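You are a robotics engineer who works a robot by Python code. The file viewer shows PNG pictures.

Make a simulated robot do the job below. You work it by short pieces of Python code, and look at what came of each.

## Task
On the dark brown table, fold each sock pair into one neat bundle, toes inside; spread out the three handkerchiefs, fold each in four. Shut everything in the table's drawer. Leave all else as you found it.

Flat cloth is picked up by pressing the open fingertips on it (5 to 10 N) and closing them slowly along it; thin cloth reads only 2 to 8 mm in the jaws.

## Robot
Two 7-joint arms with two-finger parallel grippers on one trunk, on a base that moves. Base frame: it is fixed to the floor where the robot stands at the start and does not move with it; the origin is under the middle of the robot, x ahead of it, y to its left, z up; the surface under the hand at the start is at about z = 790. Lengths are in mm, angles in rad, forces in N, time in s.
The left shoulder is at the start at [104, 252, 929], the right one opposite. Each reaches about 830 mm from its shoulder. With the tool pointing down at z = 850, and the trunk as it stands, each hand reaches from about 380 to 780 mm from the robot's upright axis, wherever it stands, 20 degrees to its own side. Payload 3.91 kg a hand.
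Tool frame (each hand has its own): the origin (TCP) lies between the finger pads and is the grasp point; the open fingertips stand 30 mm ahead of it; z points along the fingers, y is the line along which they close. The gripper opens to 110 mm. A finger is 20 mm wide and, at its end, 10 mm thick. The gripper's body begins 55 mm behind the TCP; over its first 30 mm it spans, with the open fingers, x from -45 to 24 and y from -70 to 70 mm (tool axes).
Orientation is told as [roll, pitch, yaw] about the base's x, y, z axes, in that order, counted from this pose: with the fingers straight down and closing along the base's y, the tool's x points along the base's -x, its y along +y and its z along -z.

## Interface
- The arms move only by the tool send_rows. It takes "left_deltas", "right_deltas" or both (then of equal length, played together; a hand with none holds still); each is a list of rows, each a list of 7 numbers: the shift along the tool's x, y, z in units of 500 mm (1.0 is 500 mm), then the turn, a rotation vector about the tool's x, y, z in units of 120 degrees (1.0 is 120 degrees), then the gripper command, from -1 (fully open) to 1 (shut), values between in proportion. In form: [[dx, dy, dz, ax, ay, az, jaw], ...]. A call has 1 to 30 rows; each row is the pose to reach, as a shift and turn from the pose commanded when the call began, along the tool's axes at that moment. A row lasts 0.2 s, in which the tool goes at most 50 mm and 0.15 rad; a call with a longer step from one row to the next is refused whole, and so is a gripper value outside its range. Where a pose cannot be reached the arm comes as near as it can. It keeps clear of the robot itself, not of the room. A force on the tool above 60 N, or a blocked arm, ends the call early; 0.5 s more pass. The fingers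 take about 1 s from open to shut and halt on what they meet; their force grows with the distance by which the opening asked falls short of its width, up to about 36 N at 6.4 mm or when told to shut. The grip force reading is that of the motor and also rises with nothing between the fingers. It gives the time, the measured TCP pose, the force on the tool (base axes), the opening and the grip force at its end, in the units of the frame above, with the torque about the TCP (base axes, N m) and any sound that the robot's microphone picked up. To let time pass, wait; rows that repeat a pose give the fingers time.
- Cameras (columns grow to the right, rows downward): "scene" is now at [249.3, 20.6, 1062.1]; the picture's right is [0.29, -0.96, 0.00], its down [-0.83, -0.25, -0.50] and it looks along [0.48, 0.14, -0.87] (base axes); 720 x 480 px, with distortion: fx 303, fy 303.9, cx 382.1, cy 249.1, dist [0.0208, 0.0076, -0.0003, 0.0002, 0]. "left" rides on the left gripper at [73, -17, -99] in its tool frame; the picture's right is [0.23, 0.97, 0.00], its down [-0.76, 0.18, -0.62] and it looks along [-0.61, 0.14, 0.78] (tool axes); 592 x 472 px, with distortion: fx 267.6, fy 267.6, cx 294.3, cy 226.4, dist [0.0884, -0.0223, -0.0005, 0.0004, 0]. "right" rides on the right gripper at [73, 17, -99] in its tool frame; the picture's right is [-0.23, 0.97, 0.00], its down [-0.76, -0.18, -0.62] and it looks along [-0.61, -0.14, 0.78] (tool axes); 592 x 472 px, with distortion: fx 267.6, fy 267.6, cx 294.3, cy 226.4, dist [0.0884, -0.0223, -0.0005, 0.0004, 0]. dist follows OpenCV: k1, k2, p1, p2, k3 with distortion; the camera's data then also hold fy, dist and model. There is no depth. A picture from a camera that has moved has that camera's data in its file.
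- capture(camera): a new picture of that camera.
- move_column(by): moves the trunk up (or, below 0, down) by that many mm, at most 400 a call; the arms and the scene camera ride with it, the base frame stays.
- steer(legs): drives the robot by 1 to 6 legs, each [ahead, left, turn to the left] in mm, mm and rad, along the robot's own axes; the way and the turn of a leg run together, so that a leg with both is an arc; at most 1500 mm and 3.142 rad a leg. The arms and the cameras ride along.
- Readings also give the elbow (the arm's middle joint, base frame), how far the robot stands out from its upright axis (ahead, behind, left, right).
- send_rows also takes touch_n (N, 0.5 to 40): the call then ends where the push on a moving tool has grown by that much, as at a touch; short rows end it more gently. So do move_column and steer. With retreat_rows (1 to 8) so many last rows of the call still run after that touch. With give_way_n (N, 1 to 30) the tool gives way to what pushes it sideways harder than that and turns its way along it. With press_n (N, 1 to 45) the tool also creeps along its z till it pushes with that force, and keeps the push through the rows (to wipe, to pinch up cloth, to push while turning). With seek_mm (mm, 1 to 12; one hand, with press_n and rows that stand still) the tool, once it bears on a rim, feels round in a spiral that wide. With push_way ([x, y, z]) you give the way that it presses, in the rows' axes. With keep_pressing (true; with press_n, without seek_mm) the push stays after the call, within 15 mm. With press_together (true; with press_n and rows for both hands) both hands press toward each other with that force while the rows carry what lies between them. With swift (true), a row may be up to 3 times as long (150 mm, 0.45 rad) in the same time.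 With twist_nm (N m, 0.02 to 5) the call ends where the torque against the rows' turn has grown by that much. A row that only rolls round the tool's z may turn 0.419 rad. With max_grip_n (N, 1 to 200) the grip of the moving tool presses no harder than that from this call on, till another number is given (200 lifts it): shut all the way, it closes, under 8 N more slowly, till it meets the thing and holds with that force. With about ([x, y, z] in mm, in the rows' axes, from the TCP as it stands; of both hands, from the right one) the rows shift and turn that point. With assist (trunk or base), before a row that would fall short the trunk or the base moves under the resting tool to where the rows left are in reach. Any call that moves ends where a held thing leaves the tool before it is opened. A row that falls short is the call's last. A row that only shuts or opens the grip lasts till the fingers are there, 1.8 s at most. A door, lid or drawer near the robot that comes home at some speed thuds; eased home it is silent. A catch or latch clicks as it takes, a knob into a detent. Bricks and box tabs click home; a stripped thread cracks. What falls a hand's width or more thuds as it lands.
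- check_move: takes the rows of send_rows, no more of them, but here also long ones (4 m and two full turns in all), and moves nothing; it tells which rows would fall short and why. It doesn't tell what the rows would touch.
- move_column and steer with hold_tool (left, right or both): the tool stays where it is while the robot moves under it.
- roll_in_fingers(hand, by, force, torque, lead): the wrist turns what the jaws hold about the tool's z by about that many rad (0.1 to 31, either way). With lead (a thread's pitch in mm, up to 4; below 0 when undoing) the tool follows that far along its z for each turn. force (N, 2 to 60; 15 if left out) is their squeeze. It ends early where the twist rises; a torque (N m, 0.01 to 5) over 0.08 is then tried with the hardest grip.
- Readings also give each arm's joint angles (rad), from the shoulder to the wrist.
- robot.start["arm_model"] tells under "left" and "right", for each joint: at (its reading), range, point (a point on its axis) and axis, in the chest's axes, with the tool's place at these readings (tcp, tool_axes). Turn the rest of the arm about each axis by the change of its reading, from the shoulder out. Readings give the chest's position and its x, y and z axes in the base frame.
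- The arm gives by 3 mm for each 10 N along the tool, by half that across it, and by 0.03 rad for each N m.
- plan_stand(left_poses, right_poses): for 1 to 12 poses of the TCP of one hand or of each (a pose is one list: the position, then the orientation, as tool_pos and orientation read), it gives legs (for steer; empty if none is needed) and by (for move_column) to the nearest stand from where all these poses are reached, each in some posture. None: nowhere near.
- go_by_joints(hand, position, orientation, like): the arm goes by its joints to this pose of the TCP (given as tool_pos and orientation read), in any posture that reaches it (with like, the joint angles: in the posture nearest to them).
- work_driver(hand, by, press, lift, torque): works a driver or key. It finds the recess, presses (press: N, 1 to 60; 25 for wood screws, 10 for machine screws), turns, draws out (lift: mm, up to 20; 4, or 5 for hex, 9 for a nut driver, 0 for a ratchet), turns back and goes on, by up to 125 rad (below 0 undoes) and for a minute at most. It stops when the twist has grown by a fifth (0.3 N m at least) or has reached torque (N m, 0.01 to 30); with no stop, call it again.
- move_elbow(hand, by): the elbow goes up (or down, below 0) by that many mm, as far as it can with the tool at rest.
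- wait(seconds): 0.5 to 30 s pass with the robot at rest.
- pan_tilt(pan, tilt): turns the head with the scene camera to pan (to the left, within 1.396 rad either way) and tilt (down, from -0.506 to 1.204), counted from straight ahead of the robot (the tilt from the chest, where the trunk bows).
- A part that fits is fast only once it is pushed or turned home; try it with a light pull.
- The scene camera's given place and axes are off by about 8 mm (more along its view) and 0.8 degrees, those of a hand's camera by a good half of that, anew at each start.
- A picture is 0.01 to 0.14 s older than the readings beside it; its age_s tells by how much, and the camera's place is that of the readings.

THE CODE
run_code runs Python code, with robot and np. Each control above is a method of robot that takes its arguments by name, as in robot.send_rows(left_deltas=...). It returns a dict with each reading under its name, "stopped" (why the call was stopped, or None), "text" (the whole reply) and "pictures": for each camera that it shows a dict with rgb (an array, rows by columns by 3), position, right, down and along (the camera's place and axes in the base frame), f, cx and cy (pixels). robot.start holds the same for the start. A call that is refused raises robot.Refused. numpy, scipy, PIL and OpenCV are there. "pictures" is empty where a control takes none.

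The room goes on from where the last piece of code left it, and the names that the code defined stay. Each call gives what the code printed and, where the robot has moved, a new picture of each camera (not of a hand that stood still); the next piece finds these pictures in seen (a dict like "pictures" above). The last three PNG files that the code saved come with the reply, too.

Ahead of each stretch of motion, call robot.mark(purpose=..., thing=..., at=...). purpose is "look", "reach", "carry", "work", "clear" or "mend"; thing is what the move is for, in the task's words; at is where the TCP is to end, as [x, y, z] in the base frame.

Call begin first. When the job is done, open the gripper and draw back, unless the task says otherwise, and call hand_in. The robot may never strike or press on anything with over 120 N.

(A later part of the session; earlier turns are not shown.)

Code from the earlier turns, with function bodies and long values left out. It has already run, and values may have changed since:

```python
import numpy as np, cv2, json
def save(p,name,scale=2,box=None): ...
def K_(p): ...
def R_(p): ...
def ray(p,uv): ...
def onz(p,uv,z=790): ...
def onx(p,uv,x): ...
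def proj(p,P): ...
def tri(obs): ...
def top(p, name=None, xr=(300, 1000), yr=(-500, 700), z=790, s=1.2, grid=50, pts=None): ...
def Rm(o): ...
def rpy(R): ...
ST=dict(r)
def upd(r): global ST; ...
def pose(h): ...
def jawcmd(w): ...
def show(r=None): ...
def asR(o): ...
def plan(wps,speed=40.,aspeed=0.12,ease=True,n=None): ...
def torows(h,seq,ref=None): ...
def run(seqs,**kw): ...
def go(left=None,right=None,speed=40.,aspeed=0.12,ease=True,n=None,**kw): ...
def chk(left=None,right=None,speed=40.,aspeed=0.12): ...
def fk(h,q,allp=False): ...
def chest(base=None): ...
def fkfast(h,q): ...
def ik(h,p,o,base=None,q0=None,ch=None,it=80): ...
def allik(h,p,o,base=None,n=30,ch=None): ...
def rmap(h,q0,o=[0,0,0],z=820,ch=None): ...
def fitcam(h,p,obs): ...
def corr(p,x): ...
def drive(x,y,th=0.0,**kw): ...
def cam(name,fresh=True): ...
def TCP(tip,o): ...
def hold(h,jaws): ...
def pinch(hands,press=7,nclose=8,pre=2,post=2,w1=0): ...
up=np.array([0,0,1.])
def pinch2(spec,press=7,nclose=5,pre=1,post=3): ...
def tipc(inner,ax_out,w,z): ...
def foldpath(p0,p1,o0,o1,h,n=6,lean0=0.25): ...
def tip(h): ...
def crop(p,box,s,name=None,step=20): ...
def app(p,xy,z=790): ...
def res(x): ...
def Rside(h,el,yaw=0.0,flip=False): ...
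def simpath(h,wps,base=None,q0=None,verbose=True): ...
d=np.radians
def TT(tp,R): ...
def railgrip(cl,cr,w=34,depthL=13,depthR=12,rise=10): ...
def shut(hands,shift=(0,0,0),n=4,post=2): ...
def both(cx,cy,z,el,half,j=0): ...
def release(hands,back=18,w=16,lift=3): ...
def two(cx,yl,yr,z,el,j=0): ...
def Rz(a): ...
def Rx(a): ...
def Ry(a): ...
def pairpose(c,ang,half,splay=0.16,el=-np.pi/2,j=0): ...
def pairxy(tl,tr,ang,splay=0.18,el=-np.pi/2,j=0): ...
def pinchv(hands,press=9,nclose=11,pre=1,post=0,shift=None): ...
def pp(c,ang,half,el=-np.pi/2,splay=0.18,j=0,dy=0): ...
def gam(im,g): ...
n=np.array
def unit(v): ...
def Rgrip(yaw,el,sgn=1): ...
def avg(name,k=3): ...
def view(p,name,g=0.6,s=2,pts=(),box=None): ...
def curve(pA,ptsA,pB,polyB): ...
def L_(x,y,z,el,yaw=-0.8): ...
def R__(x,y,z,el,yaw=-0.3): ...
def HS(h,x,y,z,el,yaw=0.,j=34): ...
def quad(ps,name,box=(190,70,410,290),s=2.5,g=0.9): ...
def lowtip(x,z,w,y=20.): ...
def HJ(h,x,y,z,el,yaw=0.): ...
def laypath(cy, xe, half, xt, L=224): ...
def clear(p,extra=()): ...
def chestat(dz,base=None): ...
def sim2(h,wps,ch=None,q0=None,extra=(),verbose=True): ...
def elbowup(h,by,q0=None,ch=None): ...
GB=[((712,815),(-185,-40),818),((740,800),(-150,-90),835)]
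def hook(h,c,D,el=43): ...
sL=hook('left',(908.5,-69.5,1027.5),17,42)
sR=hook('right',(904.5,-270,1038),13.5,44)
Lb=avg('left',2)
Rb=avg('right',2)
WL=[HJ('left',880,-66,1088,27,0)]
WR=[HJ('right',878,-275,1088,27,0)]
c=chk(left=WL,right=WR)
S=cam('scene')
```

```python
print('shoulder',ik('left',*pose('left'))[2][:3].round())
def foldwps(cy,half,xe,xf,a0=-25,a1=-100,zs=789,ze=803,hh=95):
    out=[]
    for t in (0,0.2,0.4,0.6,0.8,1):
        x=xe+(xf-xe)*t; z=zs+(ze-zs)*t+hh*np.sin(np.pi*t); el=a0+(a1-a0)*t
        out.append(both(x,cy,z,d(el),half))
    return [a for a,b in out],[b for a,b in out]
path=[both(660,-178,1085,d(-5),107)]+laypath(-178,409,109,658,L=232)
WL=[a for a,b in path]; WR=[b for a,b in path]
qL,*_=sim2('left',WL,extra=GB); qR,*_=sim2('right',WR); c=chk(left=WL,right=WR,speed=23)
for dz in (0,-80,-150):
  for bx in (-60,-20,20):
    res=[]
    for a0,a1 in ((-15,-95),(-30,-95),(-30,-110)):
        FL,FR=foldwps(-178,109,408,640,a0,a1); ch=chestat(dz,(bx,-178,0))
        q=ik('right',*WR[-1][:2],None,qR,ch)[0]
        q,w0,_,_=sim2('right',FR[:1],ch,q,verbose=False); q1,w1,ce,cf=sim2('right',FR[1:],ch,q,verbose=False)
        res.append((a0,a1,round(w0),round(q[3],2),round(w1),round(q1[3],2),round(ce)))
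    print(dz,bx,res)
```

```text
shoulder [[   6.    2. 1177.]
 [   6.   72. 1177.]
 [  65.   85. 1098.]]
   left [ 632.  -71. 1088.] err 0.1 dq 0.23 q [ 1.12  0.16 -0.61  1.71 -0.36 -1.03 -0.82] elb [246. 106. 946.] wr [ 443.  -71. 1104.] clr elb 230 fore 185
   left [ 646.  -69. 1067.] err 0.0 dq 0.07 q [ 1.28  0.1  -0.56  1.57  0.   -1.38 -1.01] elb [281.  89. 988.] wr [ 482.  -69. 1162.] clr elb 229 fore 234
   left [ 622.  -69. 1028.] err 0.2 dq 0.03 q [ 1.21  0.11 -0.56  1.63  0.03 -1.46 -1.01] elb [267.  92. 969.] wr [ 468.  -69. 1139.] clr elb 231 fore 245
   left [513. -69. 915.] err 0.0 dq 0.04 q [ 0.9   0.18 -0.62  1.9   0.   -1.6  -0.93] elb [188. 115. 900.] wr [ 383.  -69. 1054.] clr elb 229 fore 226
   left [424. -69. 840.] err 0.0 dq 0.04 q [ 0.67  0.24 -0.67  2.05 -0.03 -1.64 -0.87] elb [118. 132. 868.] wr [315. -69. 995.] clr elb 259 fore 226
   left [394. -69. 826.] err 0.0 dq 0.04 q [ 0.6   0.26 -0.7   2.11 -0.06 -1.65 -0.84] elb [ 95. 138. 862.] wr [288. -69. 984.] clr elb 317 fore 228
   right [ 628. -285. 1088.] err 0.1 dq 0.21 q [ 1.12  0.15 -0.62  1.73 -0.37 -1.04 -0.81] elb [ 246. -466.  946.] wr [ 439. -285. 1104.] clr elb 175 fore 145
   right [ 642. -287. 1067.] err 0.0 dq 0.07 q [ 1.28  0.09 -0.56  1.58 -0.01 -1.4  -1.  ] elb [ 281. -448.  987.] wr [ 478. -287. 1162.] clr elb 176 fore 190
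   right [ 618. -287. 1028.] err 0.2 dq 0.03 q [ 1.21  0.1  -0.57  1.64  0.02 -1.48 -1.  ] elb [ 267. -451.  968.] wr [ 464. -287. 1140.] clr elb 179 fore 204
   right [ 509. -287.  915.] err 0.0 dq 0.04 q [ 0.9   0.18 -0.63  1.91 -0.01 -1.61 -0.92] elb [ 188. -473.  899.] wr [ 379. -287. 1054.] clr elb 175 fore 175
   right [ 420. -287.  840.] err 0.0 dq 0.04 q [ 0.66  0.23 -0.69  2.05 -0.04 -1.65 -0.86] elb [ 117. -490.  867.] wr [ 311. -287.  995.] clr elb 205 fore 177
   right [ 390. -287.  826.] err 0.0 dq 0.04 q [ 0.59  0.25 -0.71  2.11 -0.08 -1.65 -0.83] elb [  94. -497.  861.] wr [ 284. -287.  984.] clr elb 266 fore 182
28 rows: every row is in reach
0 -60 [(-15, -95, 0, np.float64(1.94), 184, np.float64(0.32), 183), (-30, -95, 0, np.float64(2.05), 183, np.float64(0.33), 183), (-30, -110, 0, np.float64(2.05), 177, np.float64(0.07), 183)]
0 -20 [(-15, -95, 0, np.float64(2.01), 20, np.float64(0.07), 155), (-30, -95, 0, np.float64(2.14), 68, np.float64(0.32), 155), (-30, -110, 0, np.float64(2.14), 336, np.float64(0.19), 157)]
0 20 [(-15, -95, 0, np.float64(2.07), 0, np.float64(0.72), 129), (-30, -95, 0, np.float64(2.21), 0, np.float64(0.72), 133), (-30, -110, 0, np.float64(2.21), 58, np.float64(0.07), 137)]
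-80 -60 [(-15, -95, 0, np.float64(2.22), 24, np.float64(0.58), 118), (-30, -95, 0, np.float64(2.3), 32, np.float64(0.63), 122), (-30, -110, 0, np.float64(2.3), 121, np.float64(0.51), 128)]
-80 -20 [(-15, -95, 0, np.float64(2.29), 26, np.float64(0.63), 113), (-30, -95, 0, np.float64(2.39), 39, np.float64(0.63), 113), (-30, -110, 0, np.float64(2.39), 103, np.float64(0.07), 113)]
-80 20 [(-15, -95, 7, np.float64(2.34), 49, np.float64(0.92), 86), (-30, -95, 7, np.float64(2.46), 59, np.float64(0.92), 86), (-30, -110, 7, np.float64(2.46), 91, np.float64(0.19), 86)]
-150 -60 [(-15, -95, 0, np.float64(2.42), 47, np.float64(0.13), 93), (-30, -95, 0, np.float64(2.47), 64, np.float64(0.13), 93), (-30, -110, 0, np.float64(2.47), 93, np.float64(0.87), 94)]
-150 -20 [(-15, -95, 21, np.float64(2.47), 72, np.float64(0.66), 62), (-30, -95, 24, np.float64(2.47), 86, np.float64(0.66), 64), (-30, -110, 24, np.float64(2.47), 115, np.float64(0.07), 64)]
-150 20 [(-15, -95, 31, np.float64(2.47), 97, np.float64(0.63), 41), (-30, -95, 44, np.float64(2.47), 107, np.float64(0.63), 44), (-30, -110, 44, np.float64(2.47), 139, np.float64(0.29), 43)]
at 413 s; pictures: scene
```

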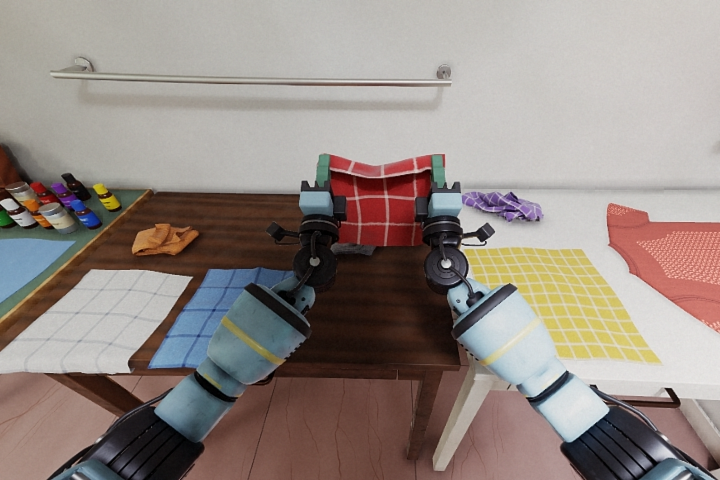

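```python
robot.mark(purpose='work',thing='red handkerchief',at=list(map(float,WL[-1][0])))
r=go(left=WL,right=WR,speed=23,aspeed=0.11); show()
S=avg('scene',2); top(S,'t.png',(340,860),(-400,100),793,2.0)
```

```text
t 419.5 stopped: None base [-44.1, -180.8, 0.001] chest [-11.5, -180.5, 1184.3]
  left [394.3, -68.6, 826.2] [0.593, 0.0, -1.571] F [0.0, 0.0, 0.2] w 1.9 g 12.6 elb [99.1, 144.0, 864.2] q [0.613, 0.278, -0.717, 2.108, -0.049, -1.648, -0.817]
  right [389.9, -287.2, 826.8] [-0.594, -0.005, 1.574] F [1.2, 0.5, 0.4] w 1.9 g 36.1 elb [99.1, -503.0, 863.1] q [0.611, 0.276, -0.731, 2.117, -0.054, -1.655, -0.805]
  > left joints allow a turn about the tool's z of: [3.84, -1.222]
  > right joints allow a turn about the tool's z of: [1.222, -3.84]
  > stops so far: 1
at 419 s; pictures: scene, right, left, t.png
```

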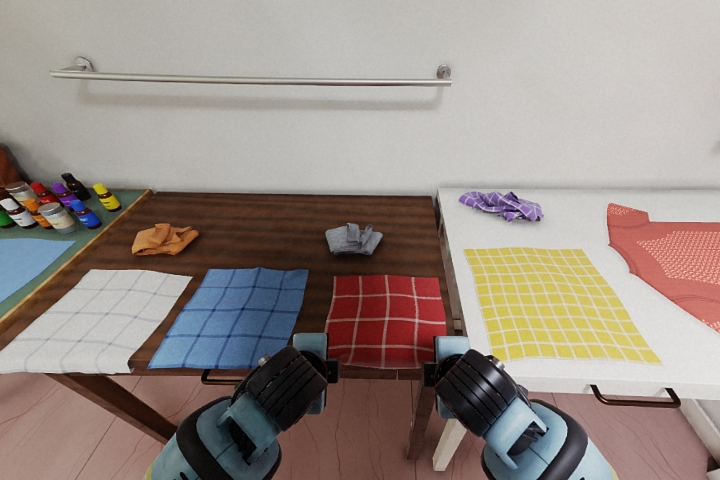

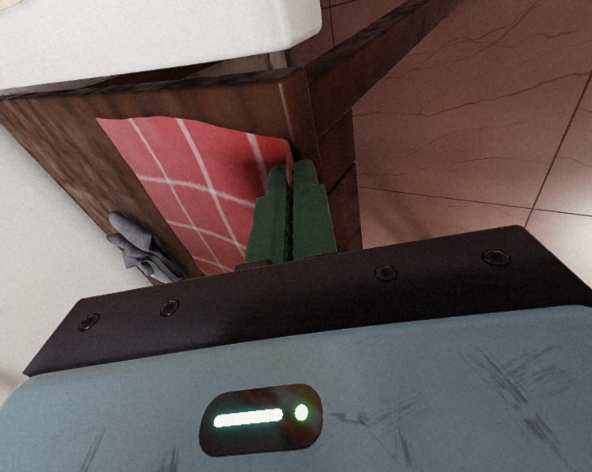

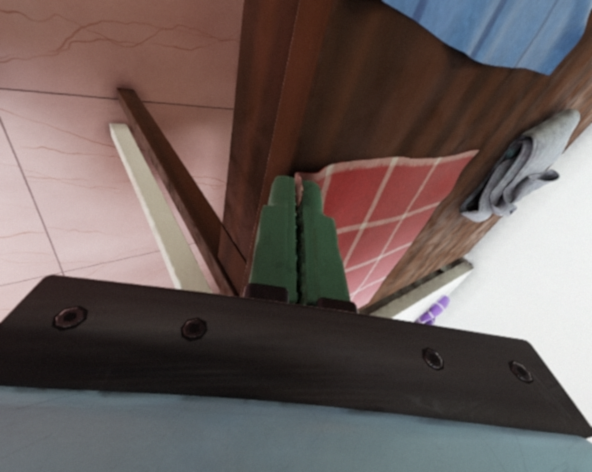

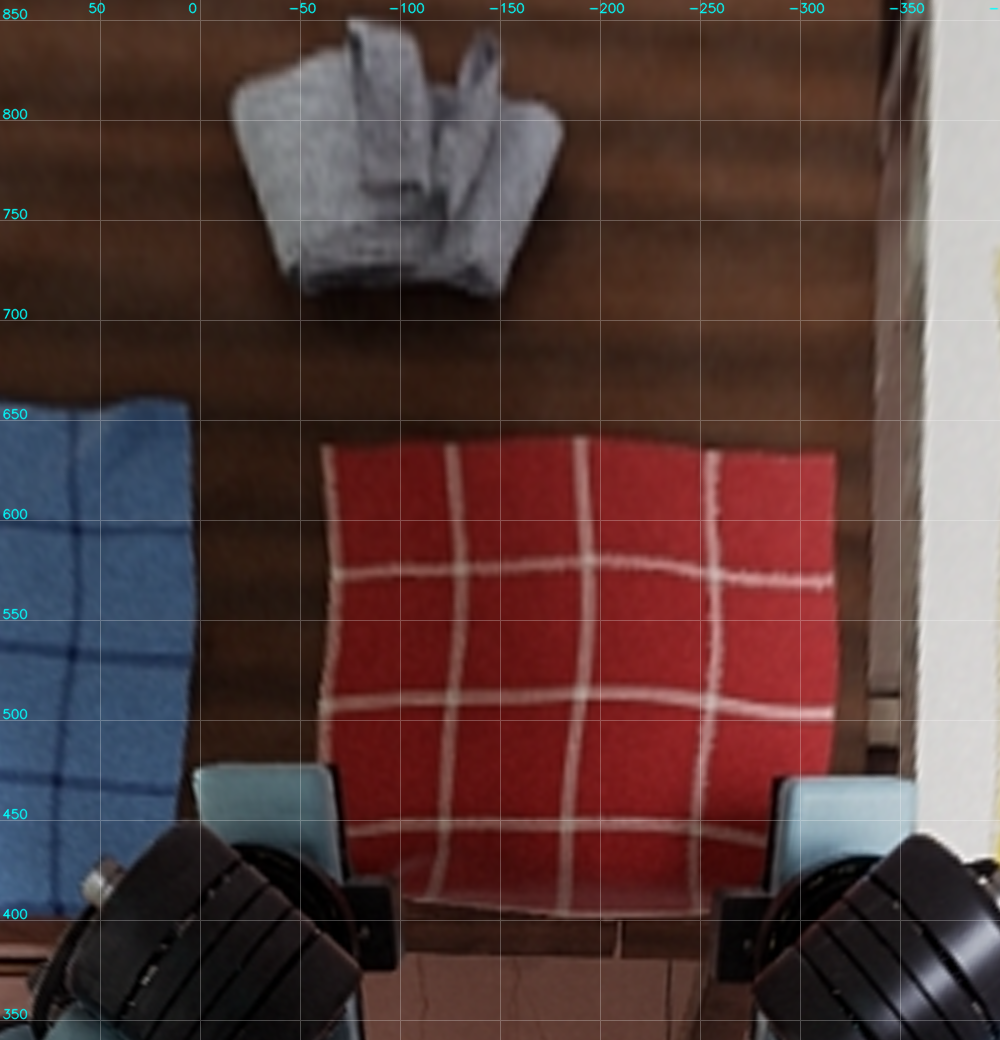

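```python
def PP(h,x,y,z,el,w,yaw=0.): return HS(h,x,y,z,el,yaw,w)
s={}
for h,dx,y in (('left',2,-69),('right',-2,-287)):
    s[h]=[PP(h,409+dx,y,803,-56,10),PP(h,407+dx,y,802,-53,20),PP(h,404+dx,y,799,-46,32),PP(h,401+dx,y,795,-39,42),PP(h,399+dx,y,792,-32,48),PP(h,397+dx,y,789,-26,50),PP(h,396+dx,y,788,-22,50)]
print(robot.check_move(left_deltas=torows('left',s['left']),right_deltas=torows('right',s['right']))['text'])
robot.mark(purpose='clear',thing='red handkerchief',at=list(map(float,s['left'][-1][0])))
r=run(s); show()
S=avg('scene',2); view(S,'s.png',g=0.8); La=avg('left',2); Ra=avg('right',2); quad([La,Ra],'q.png',box=(170,60,430,280),s=2.6,g=0.6)
```

```text
every row is in reach
t 421.4 stopped: None base [-44.1, -180.8, 0.001] chest [-11.4, -180.5, 1184.3]
  left [370.1, -69.8, 799.2] [1.184, -0.002, -1.567] F [0.0, 0.3, 0.1] w 50.8 g 0.0 elb [10.1, 177.0, 859.8] q [0.344, 0.391, -0.878, 2.044, -0.829, -1.068, -0.396]
  right [366.1, -286.5, 799.1] [-1.182, 0.002, 1.567] F [2.2, 1.3, 0.4] w 50.8 g 0.0 elb [13.8, -539.1, 860.1] q [0.358, 0.396, -0.909, 2.046, -0.838, -1.096, -0.38]
  > left joints allow a turn about the tool's z of: [3.84, -1.745]
  > right joints allow a turn about the tool's z of: [1.745, -3.84]
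  > stops so far: 1
at 422 s; pictures: scene, right, left, s.png, q.png
```

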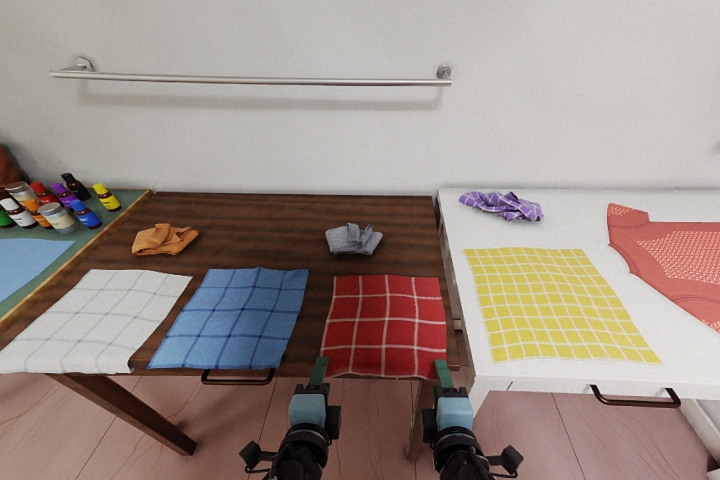

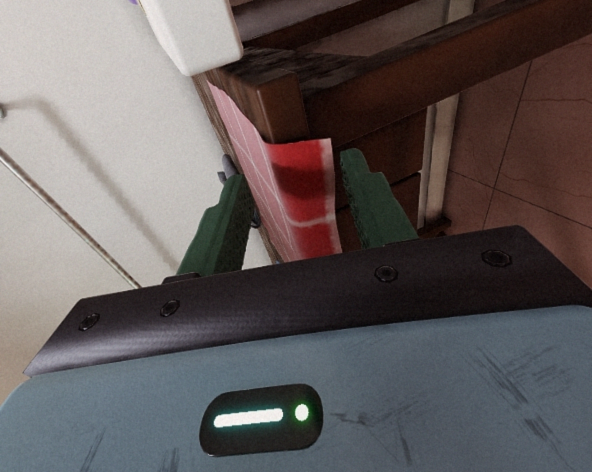

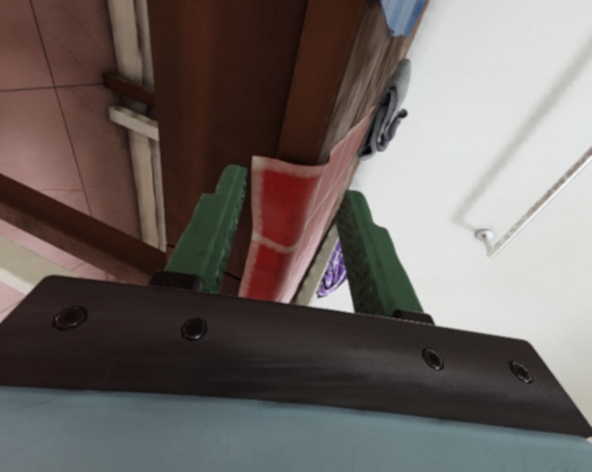

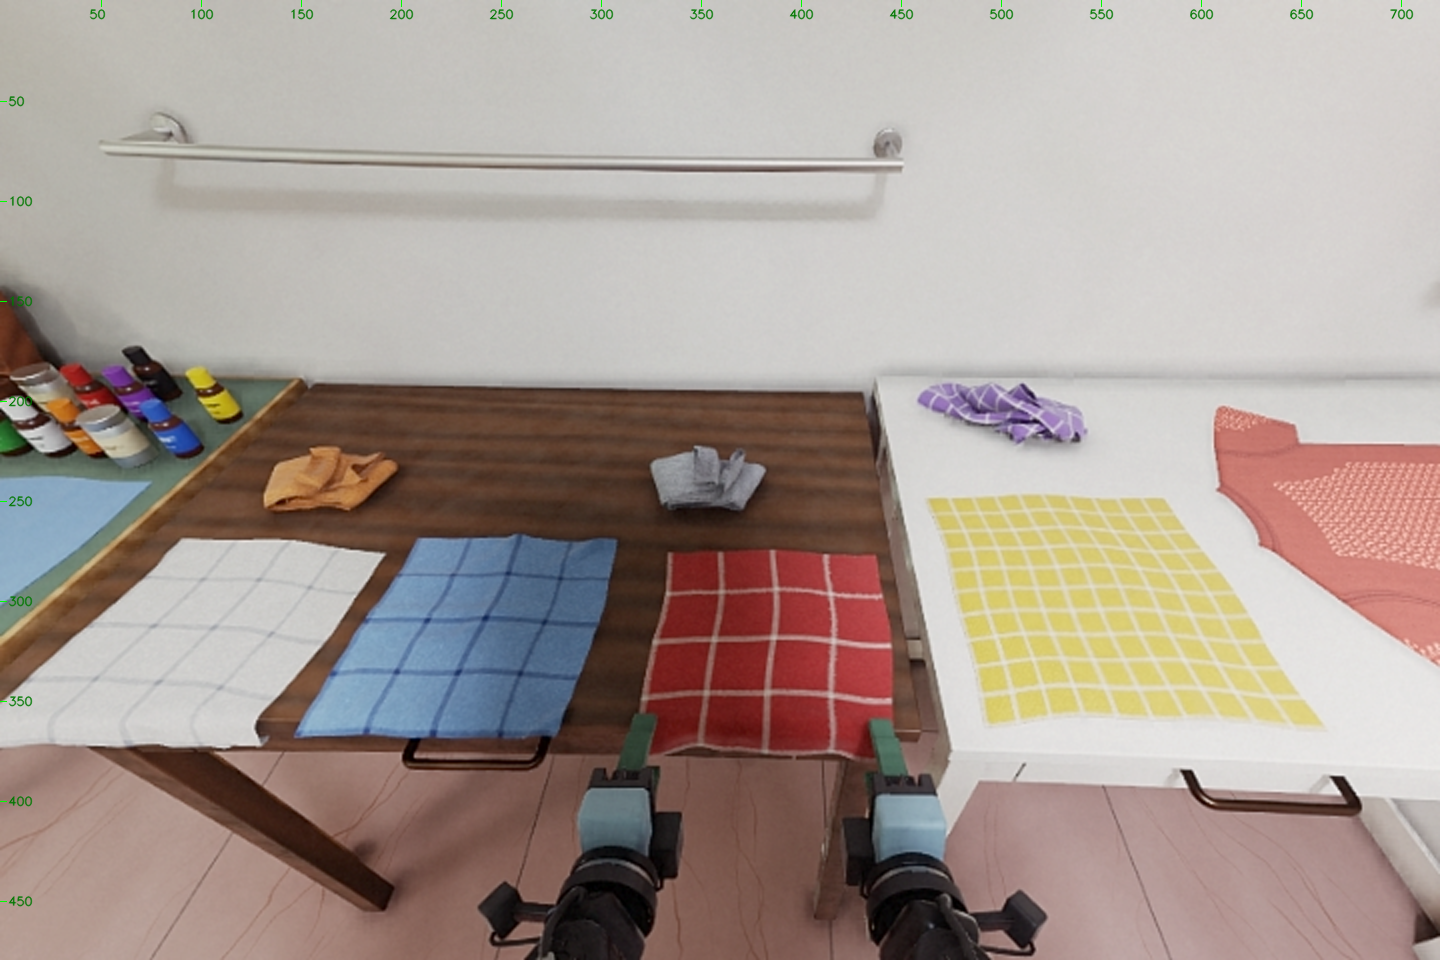

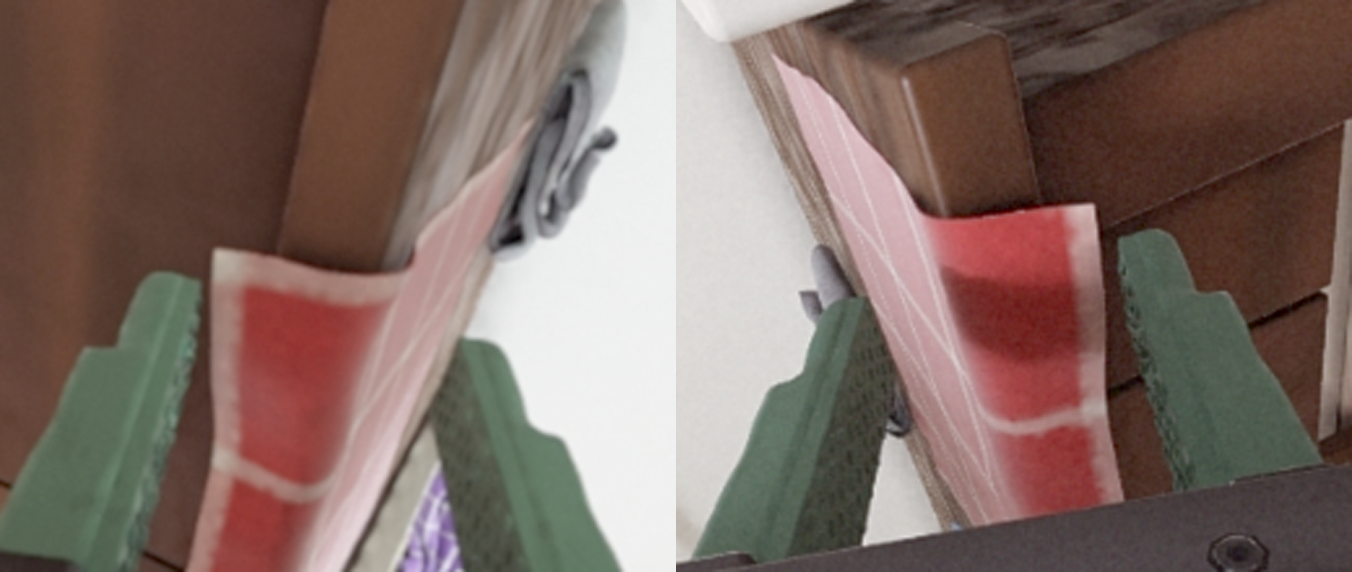

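```python
Sred=S
def ony(p,uv,y):
    dd=ray(p,uv)[0]; o=n(p['position'],float); return o+dd*(y-o[1])/dd[1]
for y in (-50,-54,-58): print('L corner',ony(La,(252,156.5),y).round(1),'bend',ony(La,(327,164),y).round(1))
for y in (-301,-305,-309): print('R corner',ony(Ra,(331,138.5),y).round(1),'bend',ony(Ra,(268,142),y).round(1))
print('L c1',*tri([(La,(253,236)),(S,(349,374))])); print('R c3',*tri([(Ra,(331,218)),(S,(416,376.5))]))
print('table edge by L',[onz(La,uv,791.5).round(1) for uv in [(326,150),(337,100),(350,40)]],'lower',[onz(La,uv,761.5).round(1) for uv in [(277,155),(286,100)]])
print('table corner by R',onz(Ra,(259,88),791.5).round(1),onz(Ra,(268,135),791.5).round(1),onz(Ra,(296,73),761.5).round(1),'scene',onz(S,(459,366),791.5).round(1))
print('far corners',onz(S,(333.5,275.5),793).round(1),onz(S,(438,277.5),793).round(1), 'near sides',onz(S,(320.5,348),793).round(1),onz(S,(445.5,351),793).round(1))
view(S,'s.png',g=0.7,s=6,box=(300,260,480,410))
```

```text
L corner [383.9 -50.  768.2] bend [406.7 -50.  798.4]
L corner [391.7 -54.  764.5] bend [416.1 -54.  796.9]
L corner [399.4 -58.  760.8] bend [425.6 -58.  795.4]
R corner [ 391.1 -301.   764. ] bend [ 419.7 -301.   790.2]
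R corner [ 382.  -305.   768.3] bend [ 408.5 -305.   792.6]
R corner [ 372.8 -309.   772.6] bend [ 397.2 -309.   794.9]
L c1 [ 404.16 -115.64  766.02] [array([-1.7,  1.4]), array([-0.4, -0.6])]
R c3 [ 396.89 -247.72  769.49] [array([0.2, 0.2]), array([ 0.1, -0.1])]
table edge by L [array([430.6, -52.5, 791.5]), array([417.9, -23.8, 791.5]), array([407.3,  -1. , 791.5])] lower [array([433.6, -68. , 761.5]), array([430.9, -34.7, 761.5])]
table corner by R [ 398.2 -332.1  791.5] [ 408.3 -308.5  791.5] [ 429.  -327.5  761.5] scene [ 407.5 -329.2  791.5]
far corners [637.7 -60.5 793. ] [ 631.8 -318.8  793. ] near sides [443.1 -58.  793. ] [ 437.4 -307.8  793. ]
at 422 s; pictures: s.png
```

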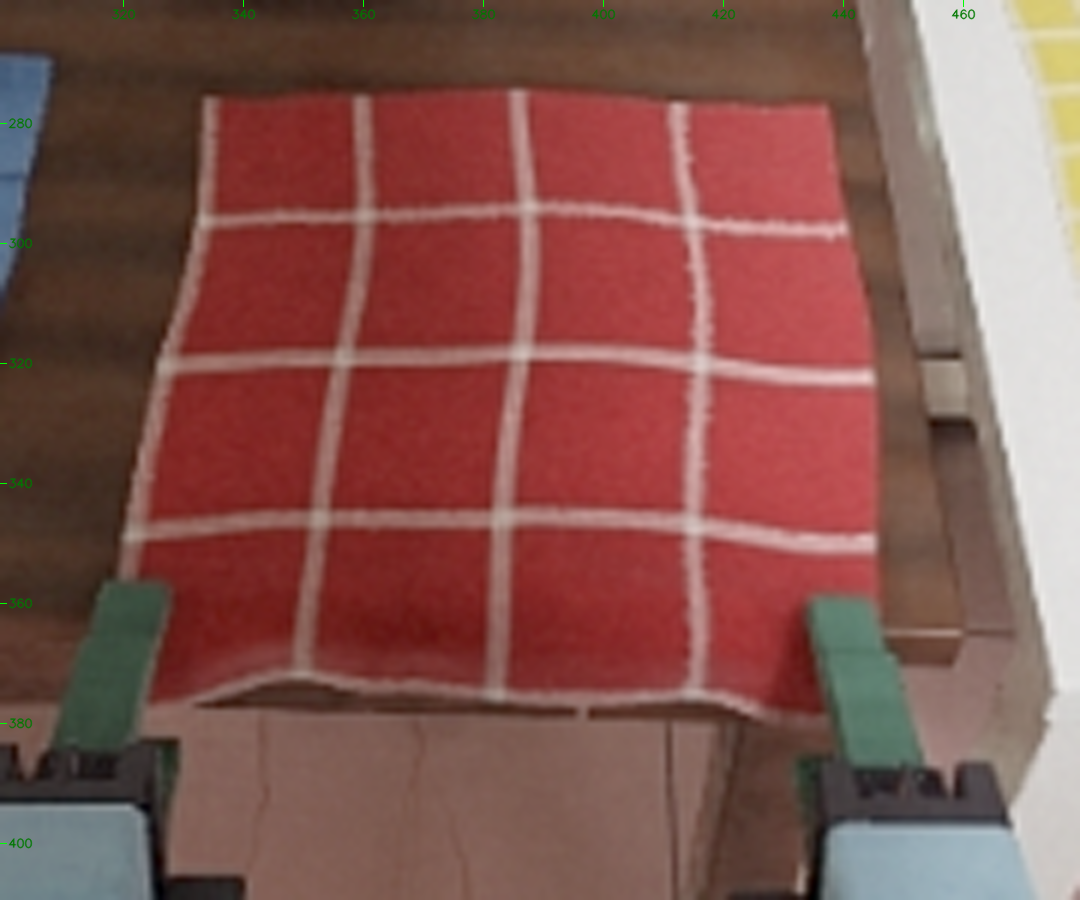

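```python
def PS(w): return list(map(float,np.r_[w[0],rpy(w[1])]))
for a1 in (-95,-105,-115):
    L=[HJ('left',400,-69,778,-22),HJ('left',520,-73,885,-65),HJ('left',625,-77,803,a1)]
    R_2=[HJ('right',396,-288,778,-22),HJ('right',515,-295,885,-65),HJ('right',620,-302,803,a1)]
    r=robot.plan_stand(left_poses=[PS(w) for w in L],right_poses=[PS(w) for w in R_2]); print(a1,{k:r[k] for k in r if k in('legs','by')},r['text'][:200] if 'text' in r else '')
    for bx in (0,30,60):
        ch=chestat(0,(bx,-181,0)); out=[]
        for h,W in (('left',L),('right',R_2)):
            q=ik(h,*W[0][:2],None,None,ch)[0]; q1,w1,ce,cf=sim2(h,W,ch,q,verbose=False); out.append((round(float(q[3]),2),round(w1),q1.round(2).tolist(),round(ce)))
        print('   ',bx,out)
```

```text
-95 {'legs': [[150.0, -150.0, 0.0]], 'by': 0.0} legs: [[150.0, -150.0, 0.0]]
by: 0.0
    0 [(2.09, 0, [1.45, -0.12, -0.41, 0.62, 0.32, -1.71, -1.23], 194), (2.09, 0, [1.4, -0.07, -0.43, 0.73, 0.35, -1.76, -1.23], 141)]
    30 [(2.13, 0, [1.35, 0.01, -0.63, 0.92, 0.55, -1.81, -1.07], 177), (2.13, 0, [1.33, 0.06, -0.65, 1.0, 0.59, -1.83, -1.06], 128)]
    60 [(2.16, 10, [1.14, -0.35, 0.07, 1.14, -0.31, -1.95, -1.48], 176), (2.16, 13, [1.11, -0.36, 0.12, 1.19, -0.37, -1.96, -1.55], 129)]
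-105 {'legs': [[75.0, 0.0, 0.0]], 'by': -100.0} legs: [[75.0, 0.0, 0.0]]
by: -100.0
    0 [(2.09, 24, [1.45, -0.1, -0.45, 0.63, 0.39, -1.86, -1.22], 194), (2.09, 18, [1.71, -0.19, -0.47, 0.07, 0.46, -1.6, -1.35], 142)]
    30 [(2.13, 0, [1.54, -0.1, -0.64, 0.46, 0.62, -1.77, -1.2], 177), (2.13, 0, [1.48, -0.03, -0.66, 0.61, 0.65, -1.82, -1.17], 129)]
    60 [(2.16, 27, [1.3, -0.36, 0.22, 0.84, -0.38, -1.97, -1.48], 176), (2.16, 30, [1.29, -0.36, 0.28, 0.87, -0.44, -1.97, -1.54], 130)]
-115 {'legs': None, 'by': None} legs: None
by: None
    0 [(2.09, 247, [1.81, -0.27, -0.75, 0.25, 0.71, -1.63, -1.43], 194), (2.09, 87, [1.8, -0.25, -0.68, 0.07, 0.67, -1.63, -1.44], 143)]
    30 [(2.13, 85, [1.56, -0.1, -0.72, 0.48, 0.72, -1.86, -1.21], 180), (2.13, 57, [1.54, -0.02, -0.81, 0.54, 0.82, -1.9, -1.17], 130)]
    60 [(2.16, 41, [1.62, -0.27, 0.41, 0.19, -0.4, -1.81, -1.38], 176), (2.16, 44, [1.51, -0.31, 0.46, 0.44, -0.5, -1.92, -1.47], 129)]
at 422 s; pictures: scene
```

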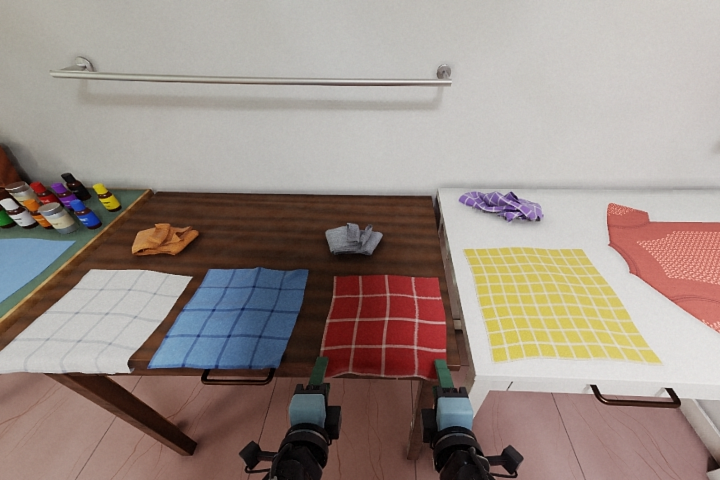

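```python
robot.mark(purpose='reach',thing='red handkerchief',at=list(map(float,pose('left')[0])))
r=drive(30,-181,hold_tool='both'); show()
def scoop(h,y,xe,E,el=-22,gap=4,w0=50,yaw=0.,zt=792.5,dmax=22):
    """lower fingertip goes under a hem whose free edge is E=(x,z), lifts it about the table edge, jaws shut"""
    R=Rside(h,d(el),yaw); a=d(-el); nn=R[:,1] if R[2,1]<0 else -R[:,1]   # toward the lower finger
    E=n(E,float); rad=np.hypot(xe-E[0],zt-E[1]); th0=np.arctan2(zt-E[1],xe-E[0])
    dx=min(xe-gap-E[0],dmax*np.cos(a)); off=n([dx,-dx*np.tan(a)])
    I0=E+off; P=[(E[0]-1,I0[1]-6,w0),(I0[0]-4,I0[1]-6,w0-2),(I0[0],I0[1]-3,w0-4),(I0[0],I0[1]+1,w0-6)]
    k=max(2,int(np.ceil(np.degrees(th0+0.12)/13))); ws=np.linspace(w0-8,16,k)
    for i,th in enumerate(np.linspace(th0,-0.12,k+1)[1:]):
        e=n([xe-rad*np.cos(th),zt-rad*np.sin(th)])+off; P.append((min(e[0]+0.6*(i+1)/k,xe-gap),e[1],ws[i]))
    x,z,_=P[-1]; P+=[(x,z+1.5,8),(x,z+3,0),(x,z+3,0),(x,z+3,0)]
    return [(TT(n([x,y,z])-nn*w/2,R),R,w) for x,z,w in P],dx/np.cos(a)
sL,dl=scoop('left',-69,412,(391,765)); sR,dr=scoop('right',-288,408,(385,767)); print(len(sL),len(sR),dl,dr)
print([ (p+30*R[:,2]).round().tolist()+[round(w)] for p,R,w in sL])
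def foldW(h,t0,t1,a0,a1,hh,yaw=0.,m=6):
    out=[]; t0=n(t0,float); t1=n(t1,float)
    for k in range(1,m+1):
        t=k/m; s=0.55*(1-np.cos(np.pi*t))/2+0.45*t; p=t0+(t1-t0)*s+up*hh*np.sin(np.pi*t)**0.9
        out.append(HJ(h,*p,a0+(a1-a0)*min(1,t*1.08),yaw))
    return out
FL=foldW('left',(395,-69,793),(622,-77,803),-22,-102,95); FR=foldW('right',(391,-288,793),(616,-302,803),-22,-102,95)
c=chk(left=[sL[2]]+FL,right=[sR[2]]+FR,speed=25)
```

```text
t 424.1 stopped: None base [26.8, -181.7, 0.003] chest [62.3, -180.5, 1184.9]
  left [370.3, -69.5, 799.3] [1.184, -0.002, -1.567] F [0.0, 0.3, 0.0] w 50.8 g 0.1 elb [31.1, 192.0, 870.0] q [0.176, 0.442, -0.946, 2.159, -1.007, -1.112, -0.328]
  right [365.8, -286.8, 798.7] [-1.18, 0.002, 1.568] F [1.7, 1.2, 0.7] w 50.8 g 0.1 elb [32.0, -551.0, 869.1] q [0.183, 0.438, -0.97, 2.154, -1.018, -1.134, -0.325]
  > stops so far: 1
13 13 18.33509062551892 20.492160110874085
[[399.0, -69.0, 775.0, 50], [413.0, -69.0, 774.0, 48], [417.0, -69.0, 776.0, 46], [416.0, -69.0, 780.0, 44], [411.0, -69.0, 783.0, 42], [406.0, -69.0, 785.0, 36], [402.0, -69.0, 789.0, 29], [399.0, -69.0, 793.0, 22], [398.0, -69.0, 797.0, 16], [397.0, -69.0, 795.0, 8], [395.0, -69.0, 793.0, 0], [395.0, -69.0, 793.0, 0], [395.0, -69.0, 793.0, 0]]
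18 rows: every row is in reach
at 424 s; pictures: scene
```

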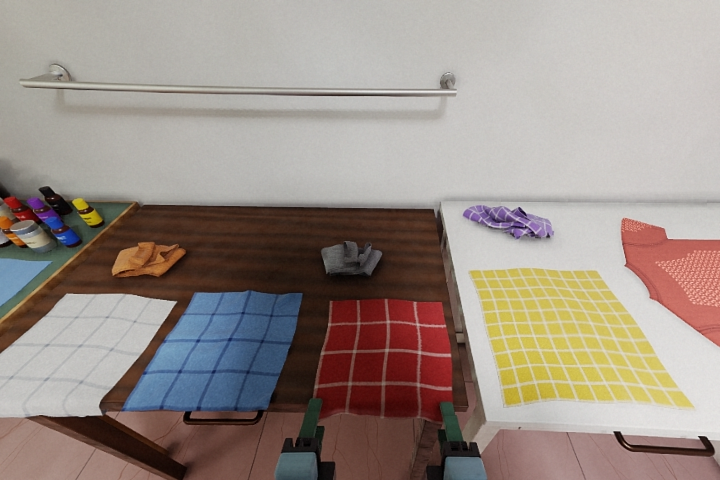

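```python
sL,dl=scoop('left',-69,412,(391,765),gap=5,w0=54); sR,dr=scoop('right',-288,408,(385,767),gap=5,w0=54)
robot.mark(purpose='reach',thing='red handkerchief',at=list(map(float,sL[-1][0])))
r=run({'left':sL[:7],'right':sR[:7]},touch_n=6); print(r['stopped'],tip('left'),tip('right'))
La=cam('left'); Ra=cam('right')
if not r['stopped']:
    r=run({'left':sL[7:],'right':sR[7:]}); show()
Lb=avg('left',2); Rb=avg('right',2); quad([La,Ra,Lb,Rb],'q.png',box=(200,100,400,260),s=3.2,g=0.6)
```

```text
None [400.78 -68.83 790.28] [ 399.05 -288.23  790.85]
t 427.8 stopped: None base [26.9, -181.7, 0.003] chest [62.2, -180.5, 1184.9]
  left [366.3, -68.7, 804.4] [1.19, 0.007, -1.576] F [0.2, 0.1, 0.1] w 1.7 g 24.5 elb [27.0, 193.9, 870.9] q [0.162, 0.449, -0.944, 2.178, -1.018, -1.11, -0.344]
  right [364.8, -288.0, 803.5] [-1.182, 0.002, 1.574] F [2.0, 1.2, 0.5] w 1.9 g 36.0 elb [30.1, -553.0, 869.8] q [0.175, 0.442, -0.963, 2.173, -1.012, -1.129, -0.34]
  > left joints allow a turn about the tool's z of: [3.665, -1.047]
  > right joints allow a turn about the tool's z of: [1.047, -3.665]
  > stops so far: 1
at 428 s; pictures: scene, right, left, q.png
```

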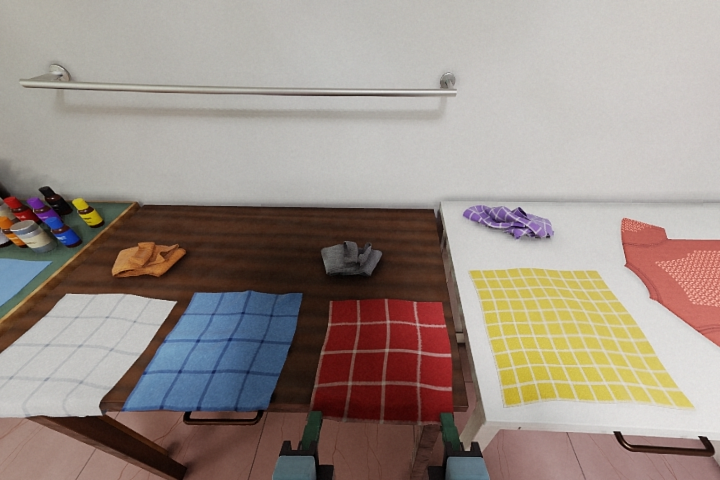

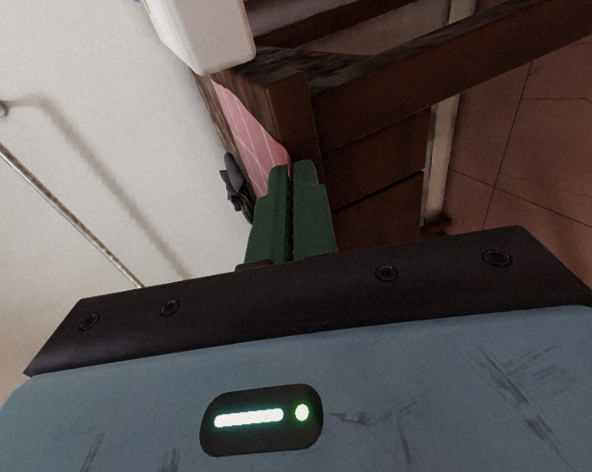

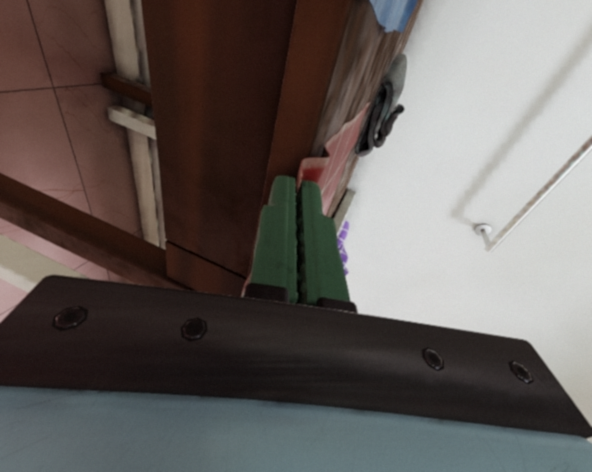

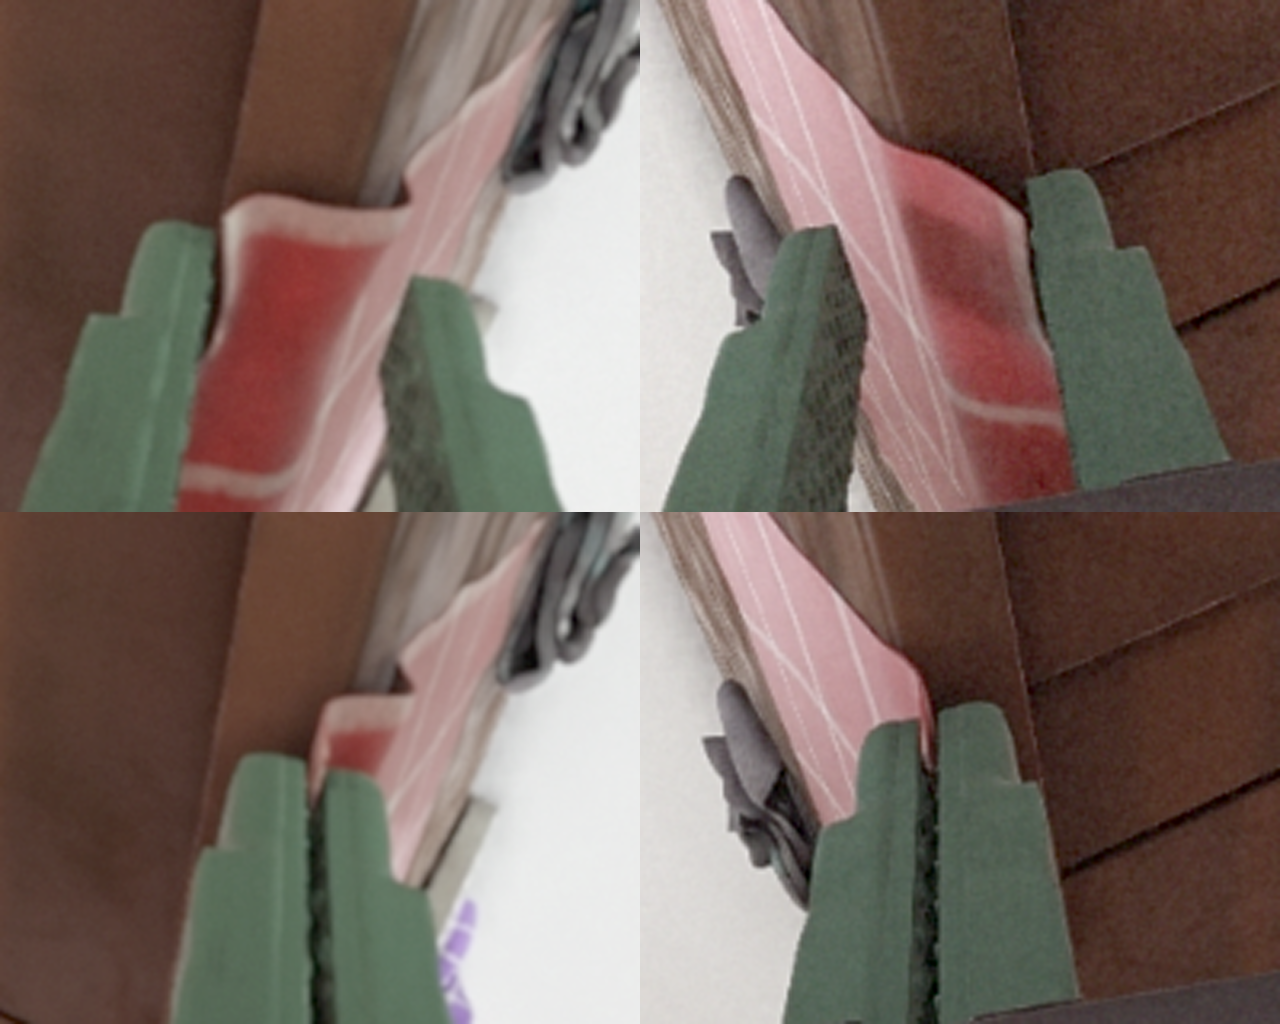

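```python
S=avg('scene',3); view(S,'s.png',g=0.7,s=6,box=(295,285,480,450),pts=[tip('left'),tip('right')])
for h,p,uv,ys in (('left',Lb,(299.4,190),(-55,-57,-59)),('right',Rb,(291,182),(-299,-301,-303))):
    for y in ys: X=ony(p,uv,y); print(h,y,X.round(1),(pose(h)[1].T@(X-tip(h))).round(1))
print('far corners',onz(S,(329.5,300.5),793).round(1),onz(S,(444,302.5),793).round(1))
top(S,'t.png',(340,700),(-380,20),793,2.6)
```

```text
left -55 [379.4 -55.  799.3] [ 13.7   0.  -16. ]
left -57 [382.8 -57.  798.5] [ 11.7   0.6 -12.5]
left -59 [386.2 -59.  797.7] [ 9.8  1.1 -9.1]
right -299 [ 369.8 -299.   800.1] [ 11.    1.3 -24.1]
right -301 [ 366.2 -301.   801. ] [ 13.    1.8 -27.8]
right -303 [ 362.7 -303.   801.9] [ 15.    2.3 -31.4]
far corners [635.2 -61.3 793. ] [ 630.  -323.4  793. ]
at 428 s; pictures: s.png, t.png
```

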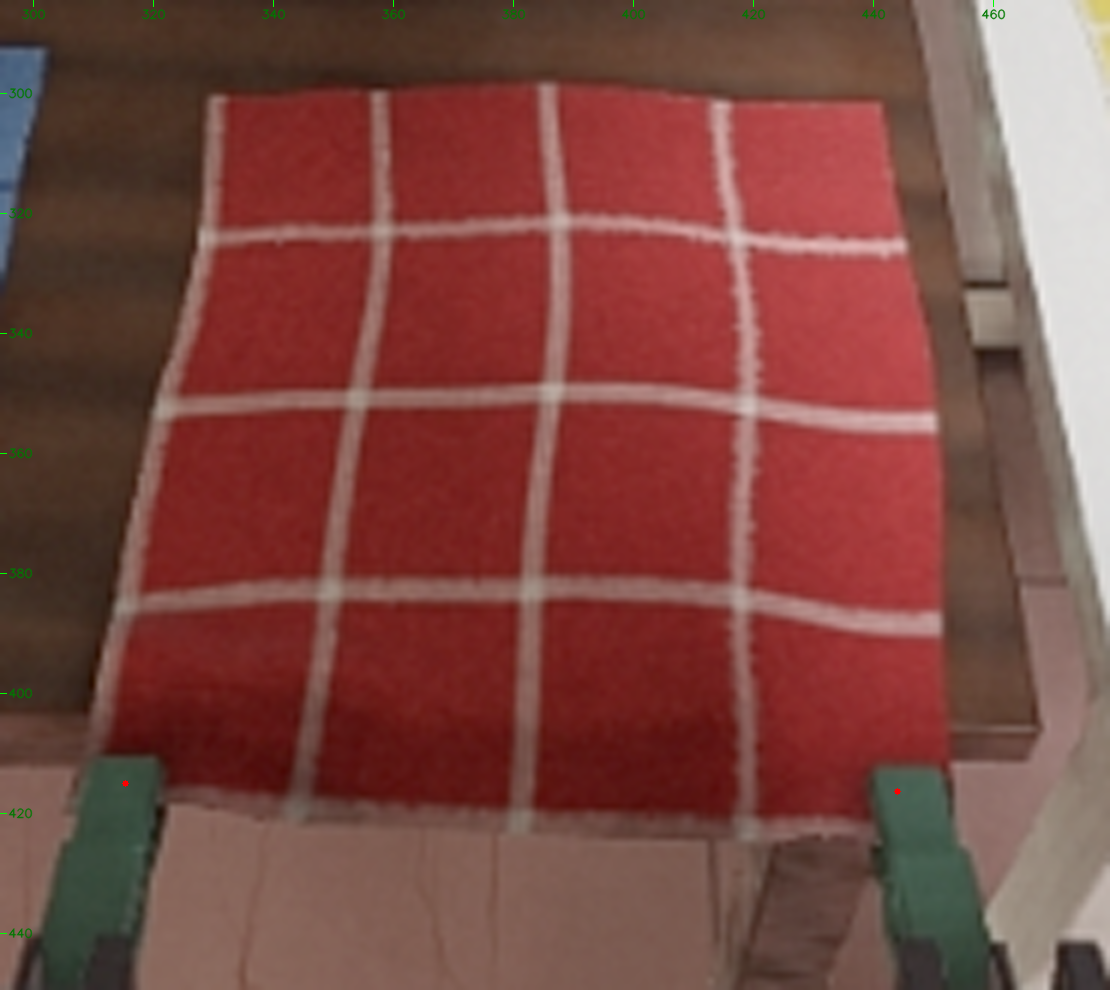

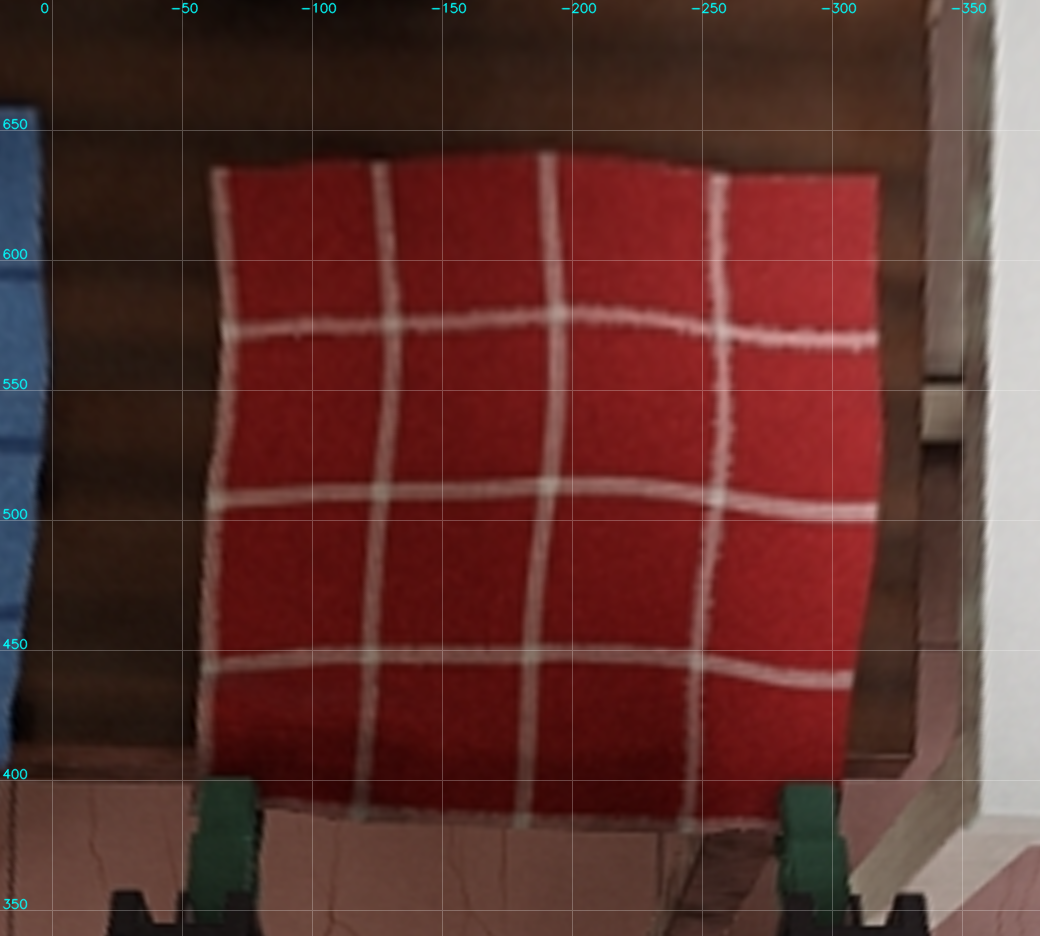

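```python
FL=foldW('left',tip('left'),(620,-76,803),-22,-102,92); FR=foldW('right',tip('right'),(612,-303,803),-22,-102,92)
sim2('right',FR); c=chk(left=FL,right=FR,speed=22)
if 'every row' in c['text']:
    robot.mark(purpose='work',thing='red handkerchief',at=list(map(float,FL[-1][0])))
    r=go(left=FL,right=FR,speed=22,aspeed=0.11); show()
    S=avg('scene',2); view(S,'s.png',g=0.7,s=5,box=(285,250,490,420))
    La=avg('left',2); Ra=avg('right',2); quad([La,Ra],'q.png',box=(150,40,450,280),s=2.3,g=0.7)
```

```text
right [ 393. -290.  860.] err 0.0 dq 0.13 q [ 0.32  0.35 -0.85  2.38 -0.55 -1.45 -0.74] elb [  77. -524.  856.] wr [ 240. -290.  973.] clr elb 293 fore 195
   right [ 437. -292.  899.] err 0.0 dq 0.1 q [ 0.56  0.18 -0.67  2.35 -0.19 -1.82 -0.95] elb [ 158. -474.  855.] wr [ 317. -292. 1047.] clr elb 213 fore 187
   right [ 490. -295.  917.] err 0.2 dq 0.32 q [ 0.63 -0.35 -0.24  2.11 -0.41 -1.96 -1.55] elb [ 182. -313.  882.] wr [ 410. -295. 1089.] clr elb 178 fore 162
   right [ 543. -299.  910.] err 30.3 dq 0.11 q [ 0.86 -0.36 -0.08  1.73 -0.36 -1.97 -1.56] elb [ 247. -313.  913.] wr [ 509. -298. 1075.] clr elb 157 fore 153
   right [ 590. -301.  881.] err 33.2 dq 0.16 q [ 1.16 -0.36  0.13  1.18 -0.37 -1.97 -1.54] elb [ 319. -318.  973.] wr [ 616. -300. 1054.] clr elb 149 fore 154
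   right [ 618. -303.  832.] err 14.5 dq 0.19 q [ 1.31 -0.33  0.25  0.8  -0.39 -1.9  -1.51] elb [ 351. -332. 1008.] wr [ 658. -303. 1018.] clr elb 170 fore 185
19 rows: every row is in reach
t 432.1 stopped: None base [26.8, -181.7, 0.003] chest [62.3, -180.6, 1184.5]
  left [626.2, -76.5, 832.4] [-0.209, -0.005, -1.573] F [0.3, -0.5, 0.1] w 1.7 g 24.2 elb [386.2, 52.9, 1041.9] q [1.494, 0.017, -0.901, 0.681, 0.883, -1.744, -1.065]
  right [618.3, -303.6, 832.8] [0.202, -0.007, 1.571] F [-0.8, -0.1, -0.1] w 1.7 g 36.2 elb [379.1, -441.0, 1027.8] q [1.445, 0.094, -0.881, 0.824, 0.885, -1.784, -1.035]
  > left joints allow a turn about the tool's z of: [1.92, -4.189]
  > right joints allow a turn about the tool's z of: [4.363, -1.92]
  > stops so far: 1
at 432 s; pictures: scene, right, left, s.png, q.png
```

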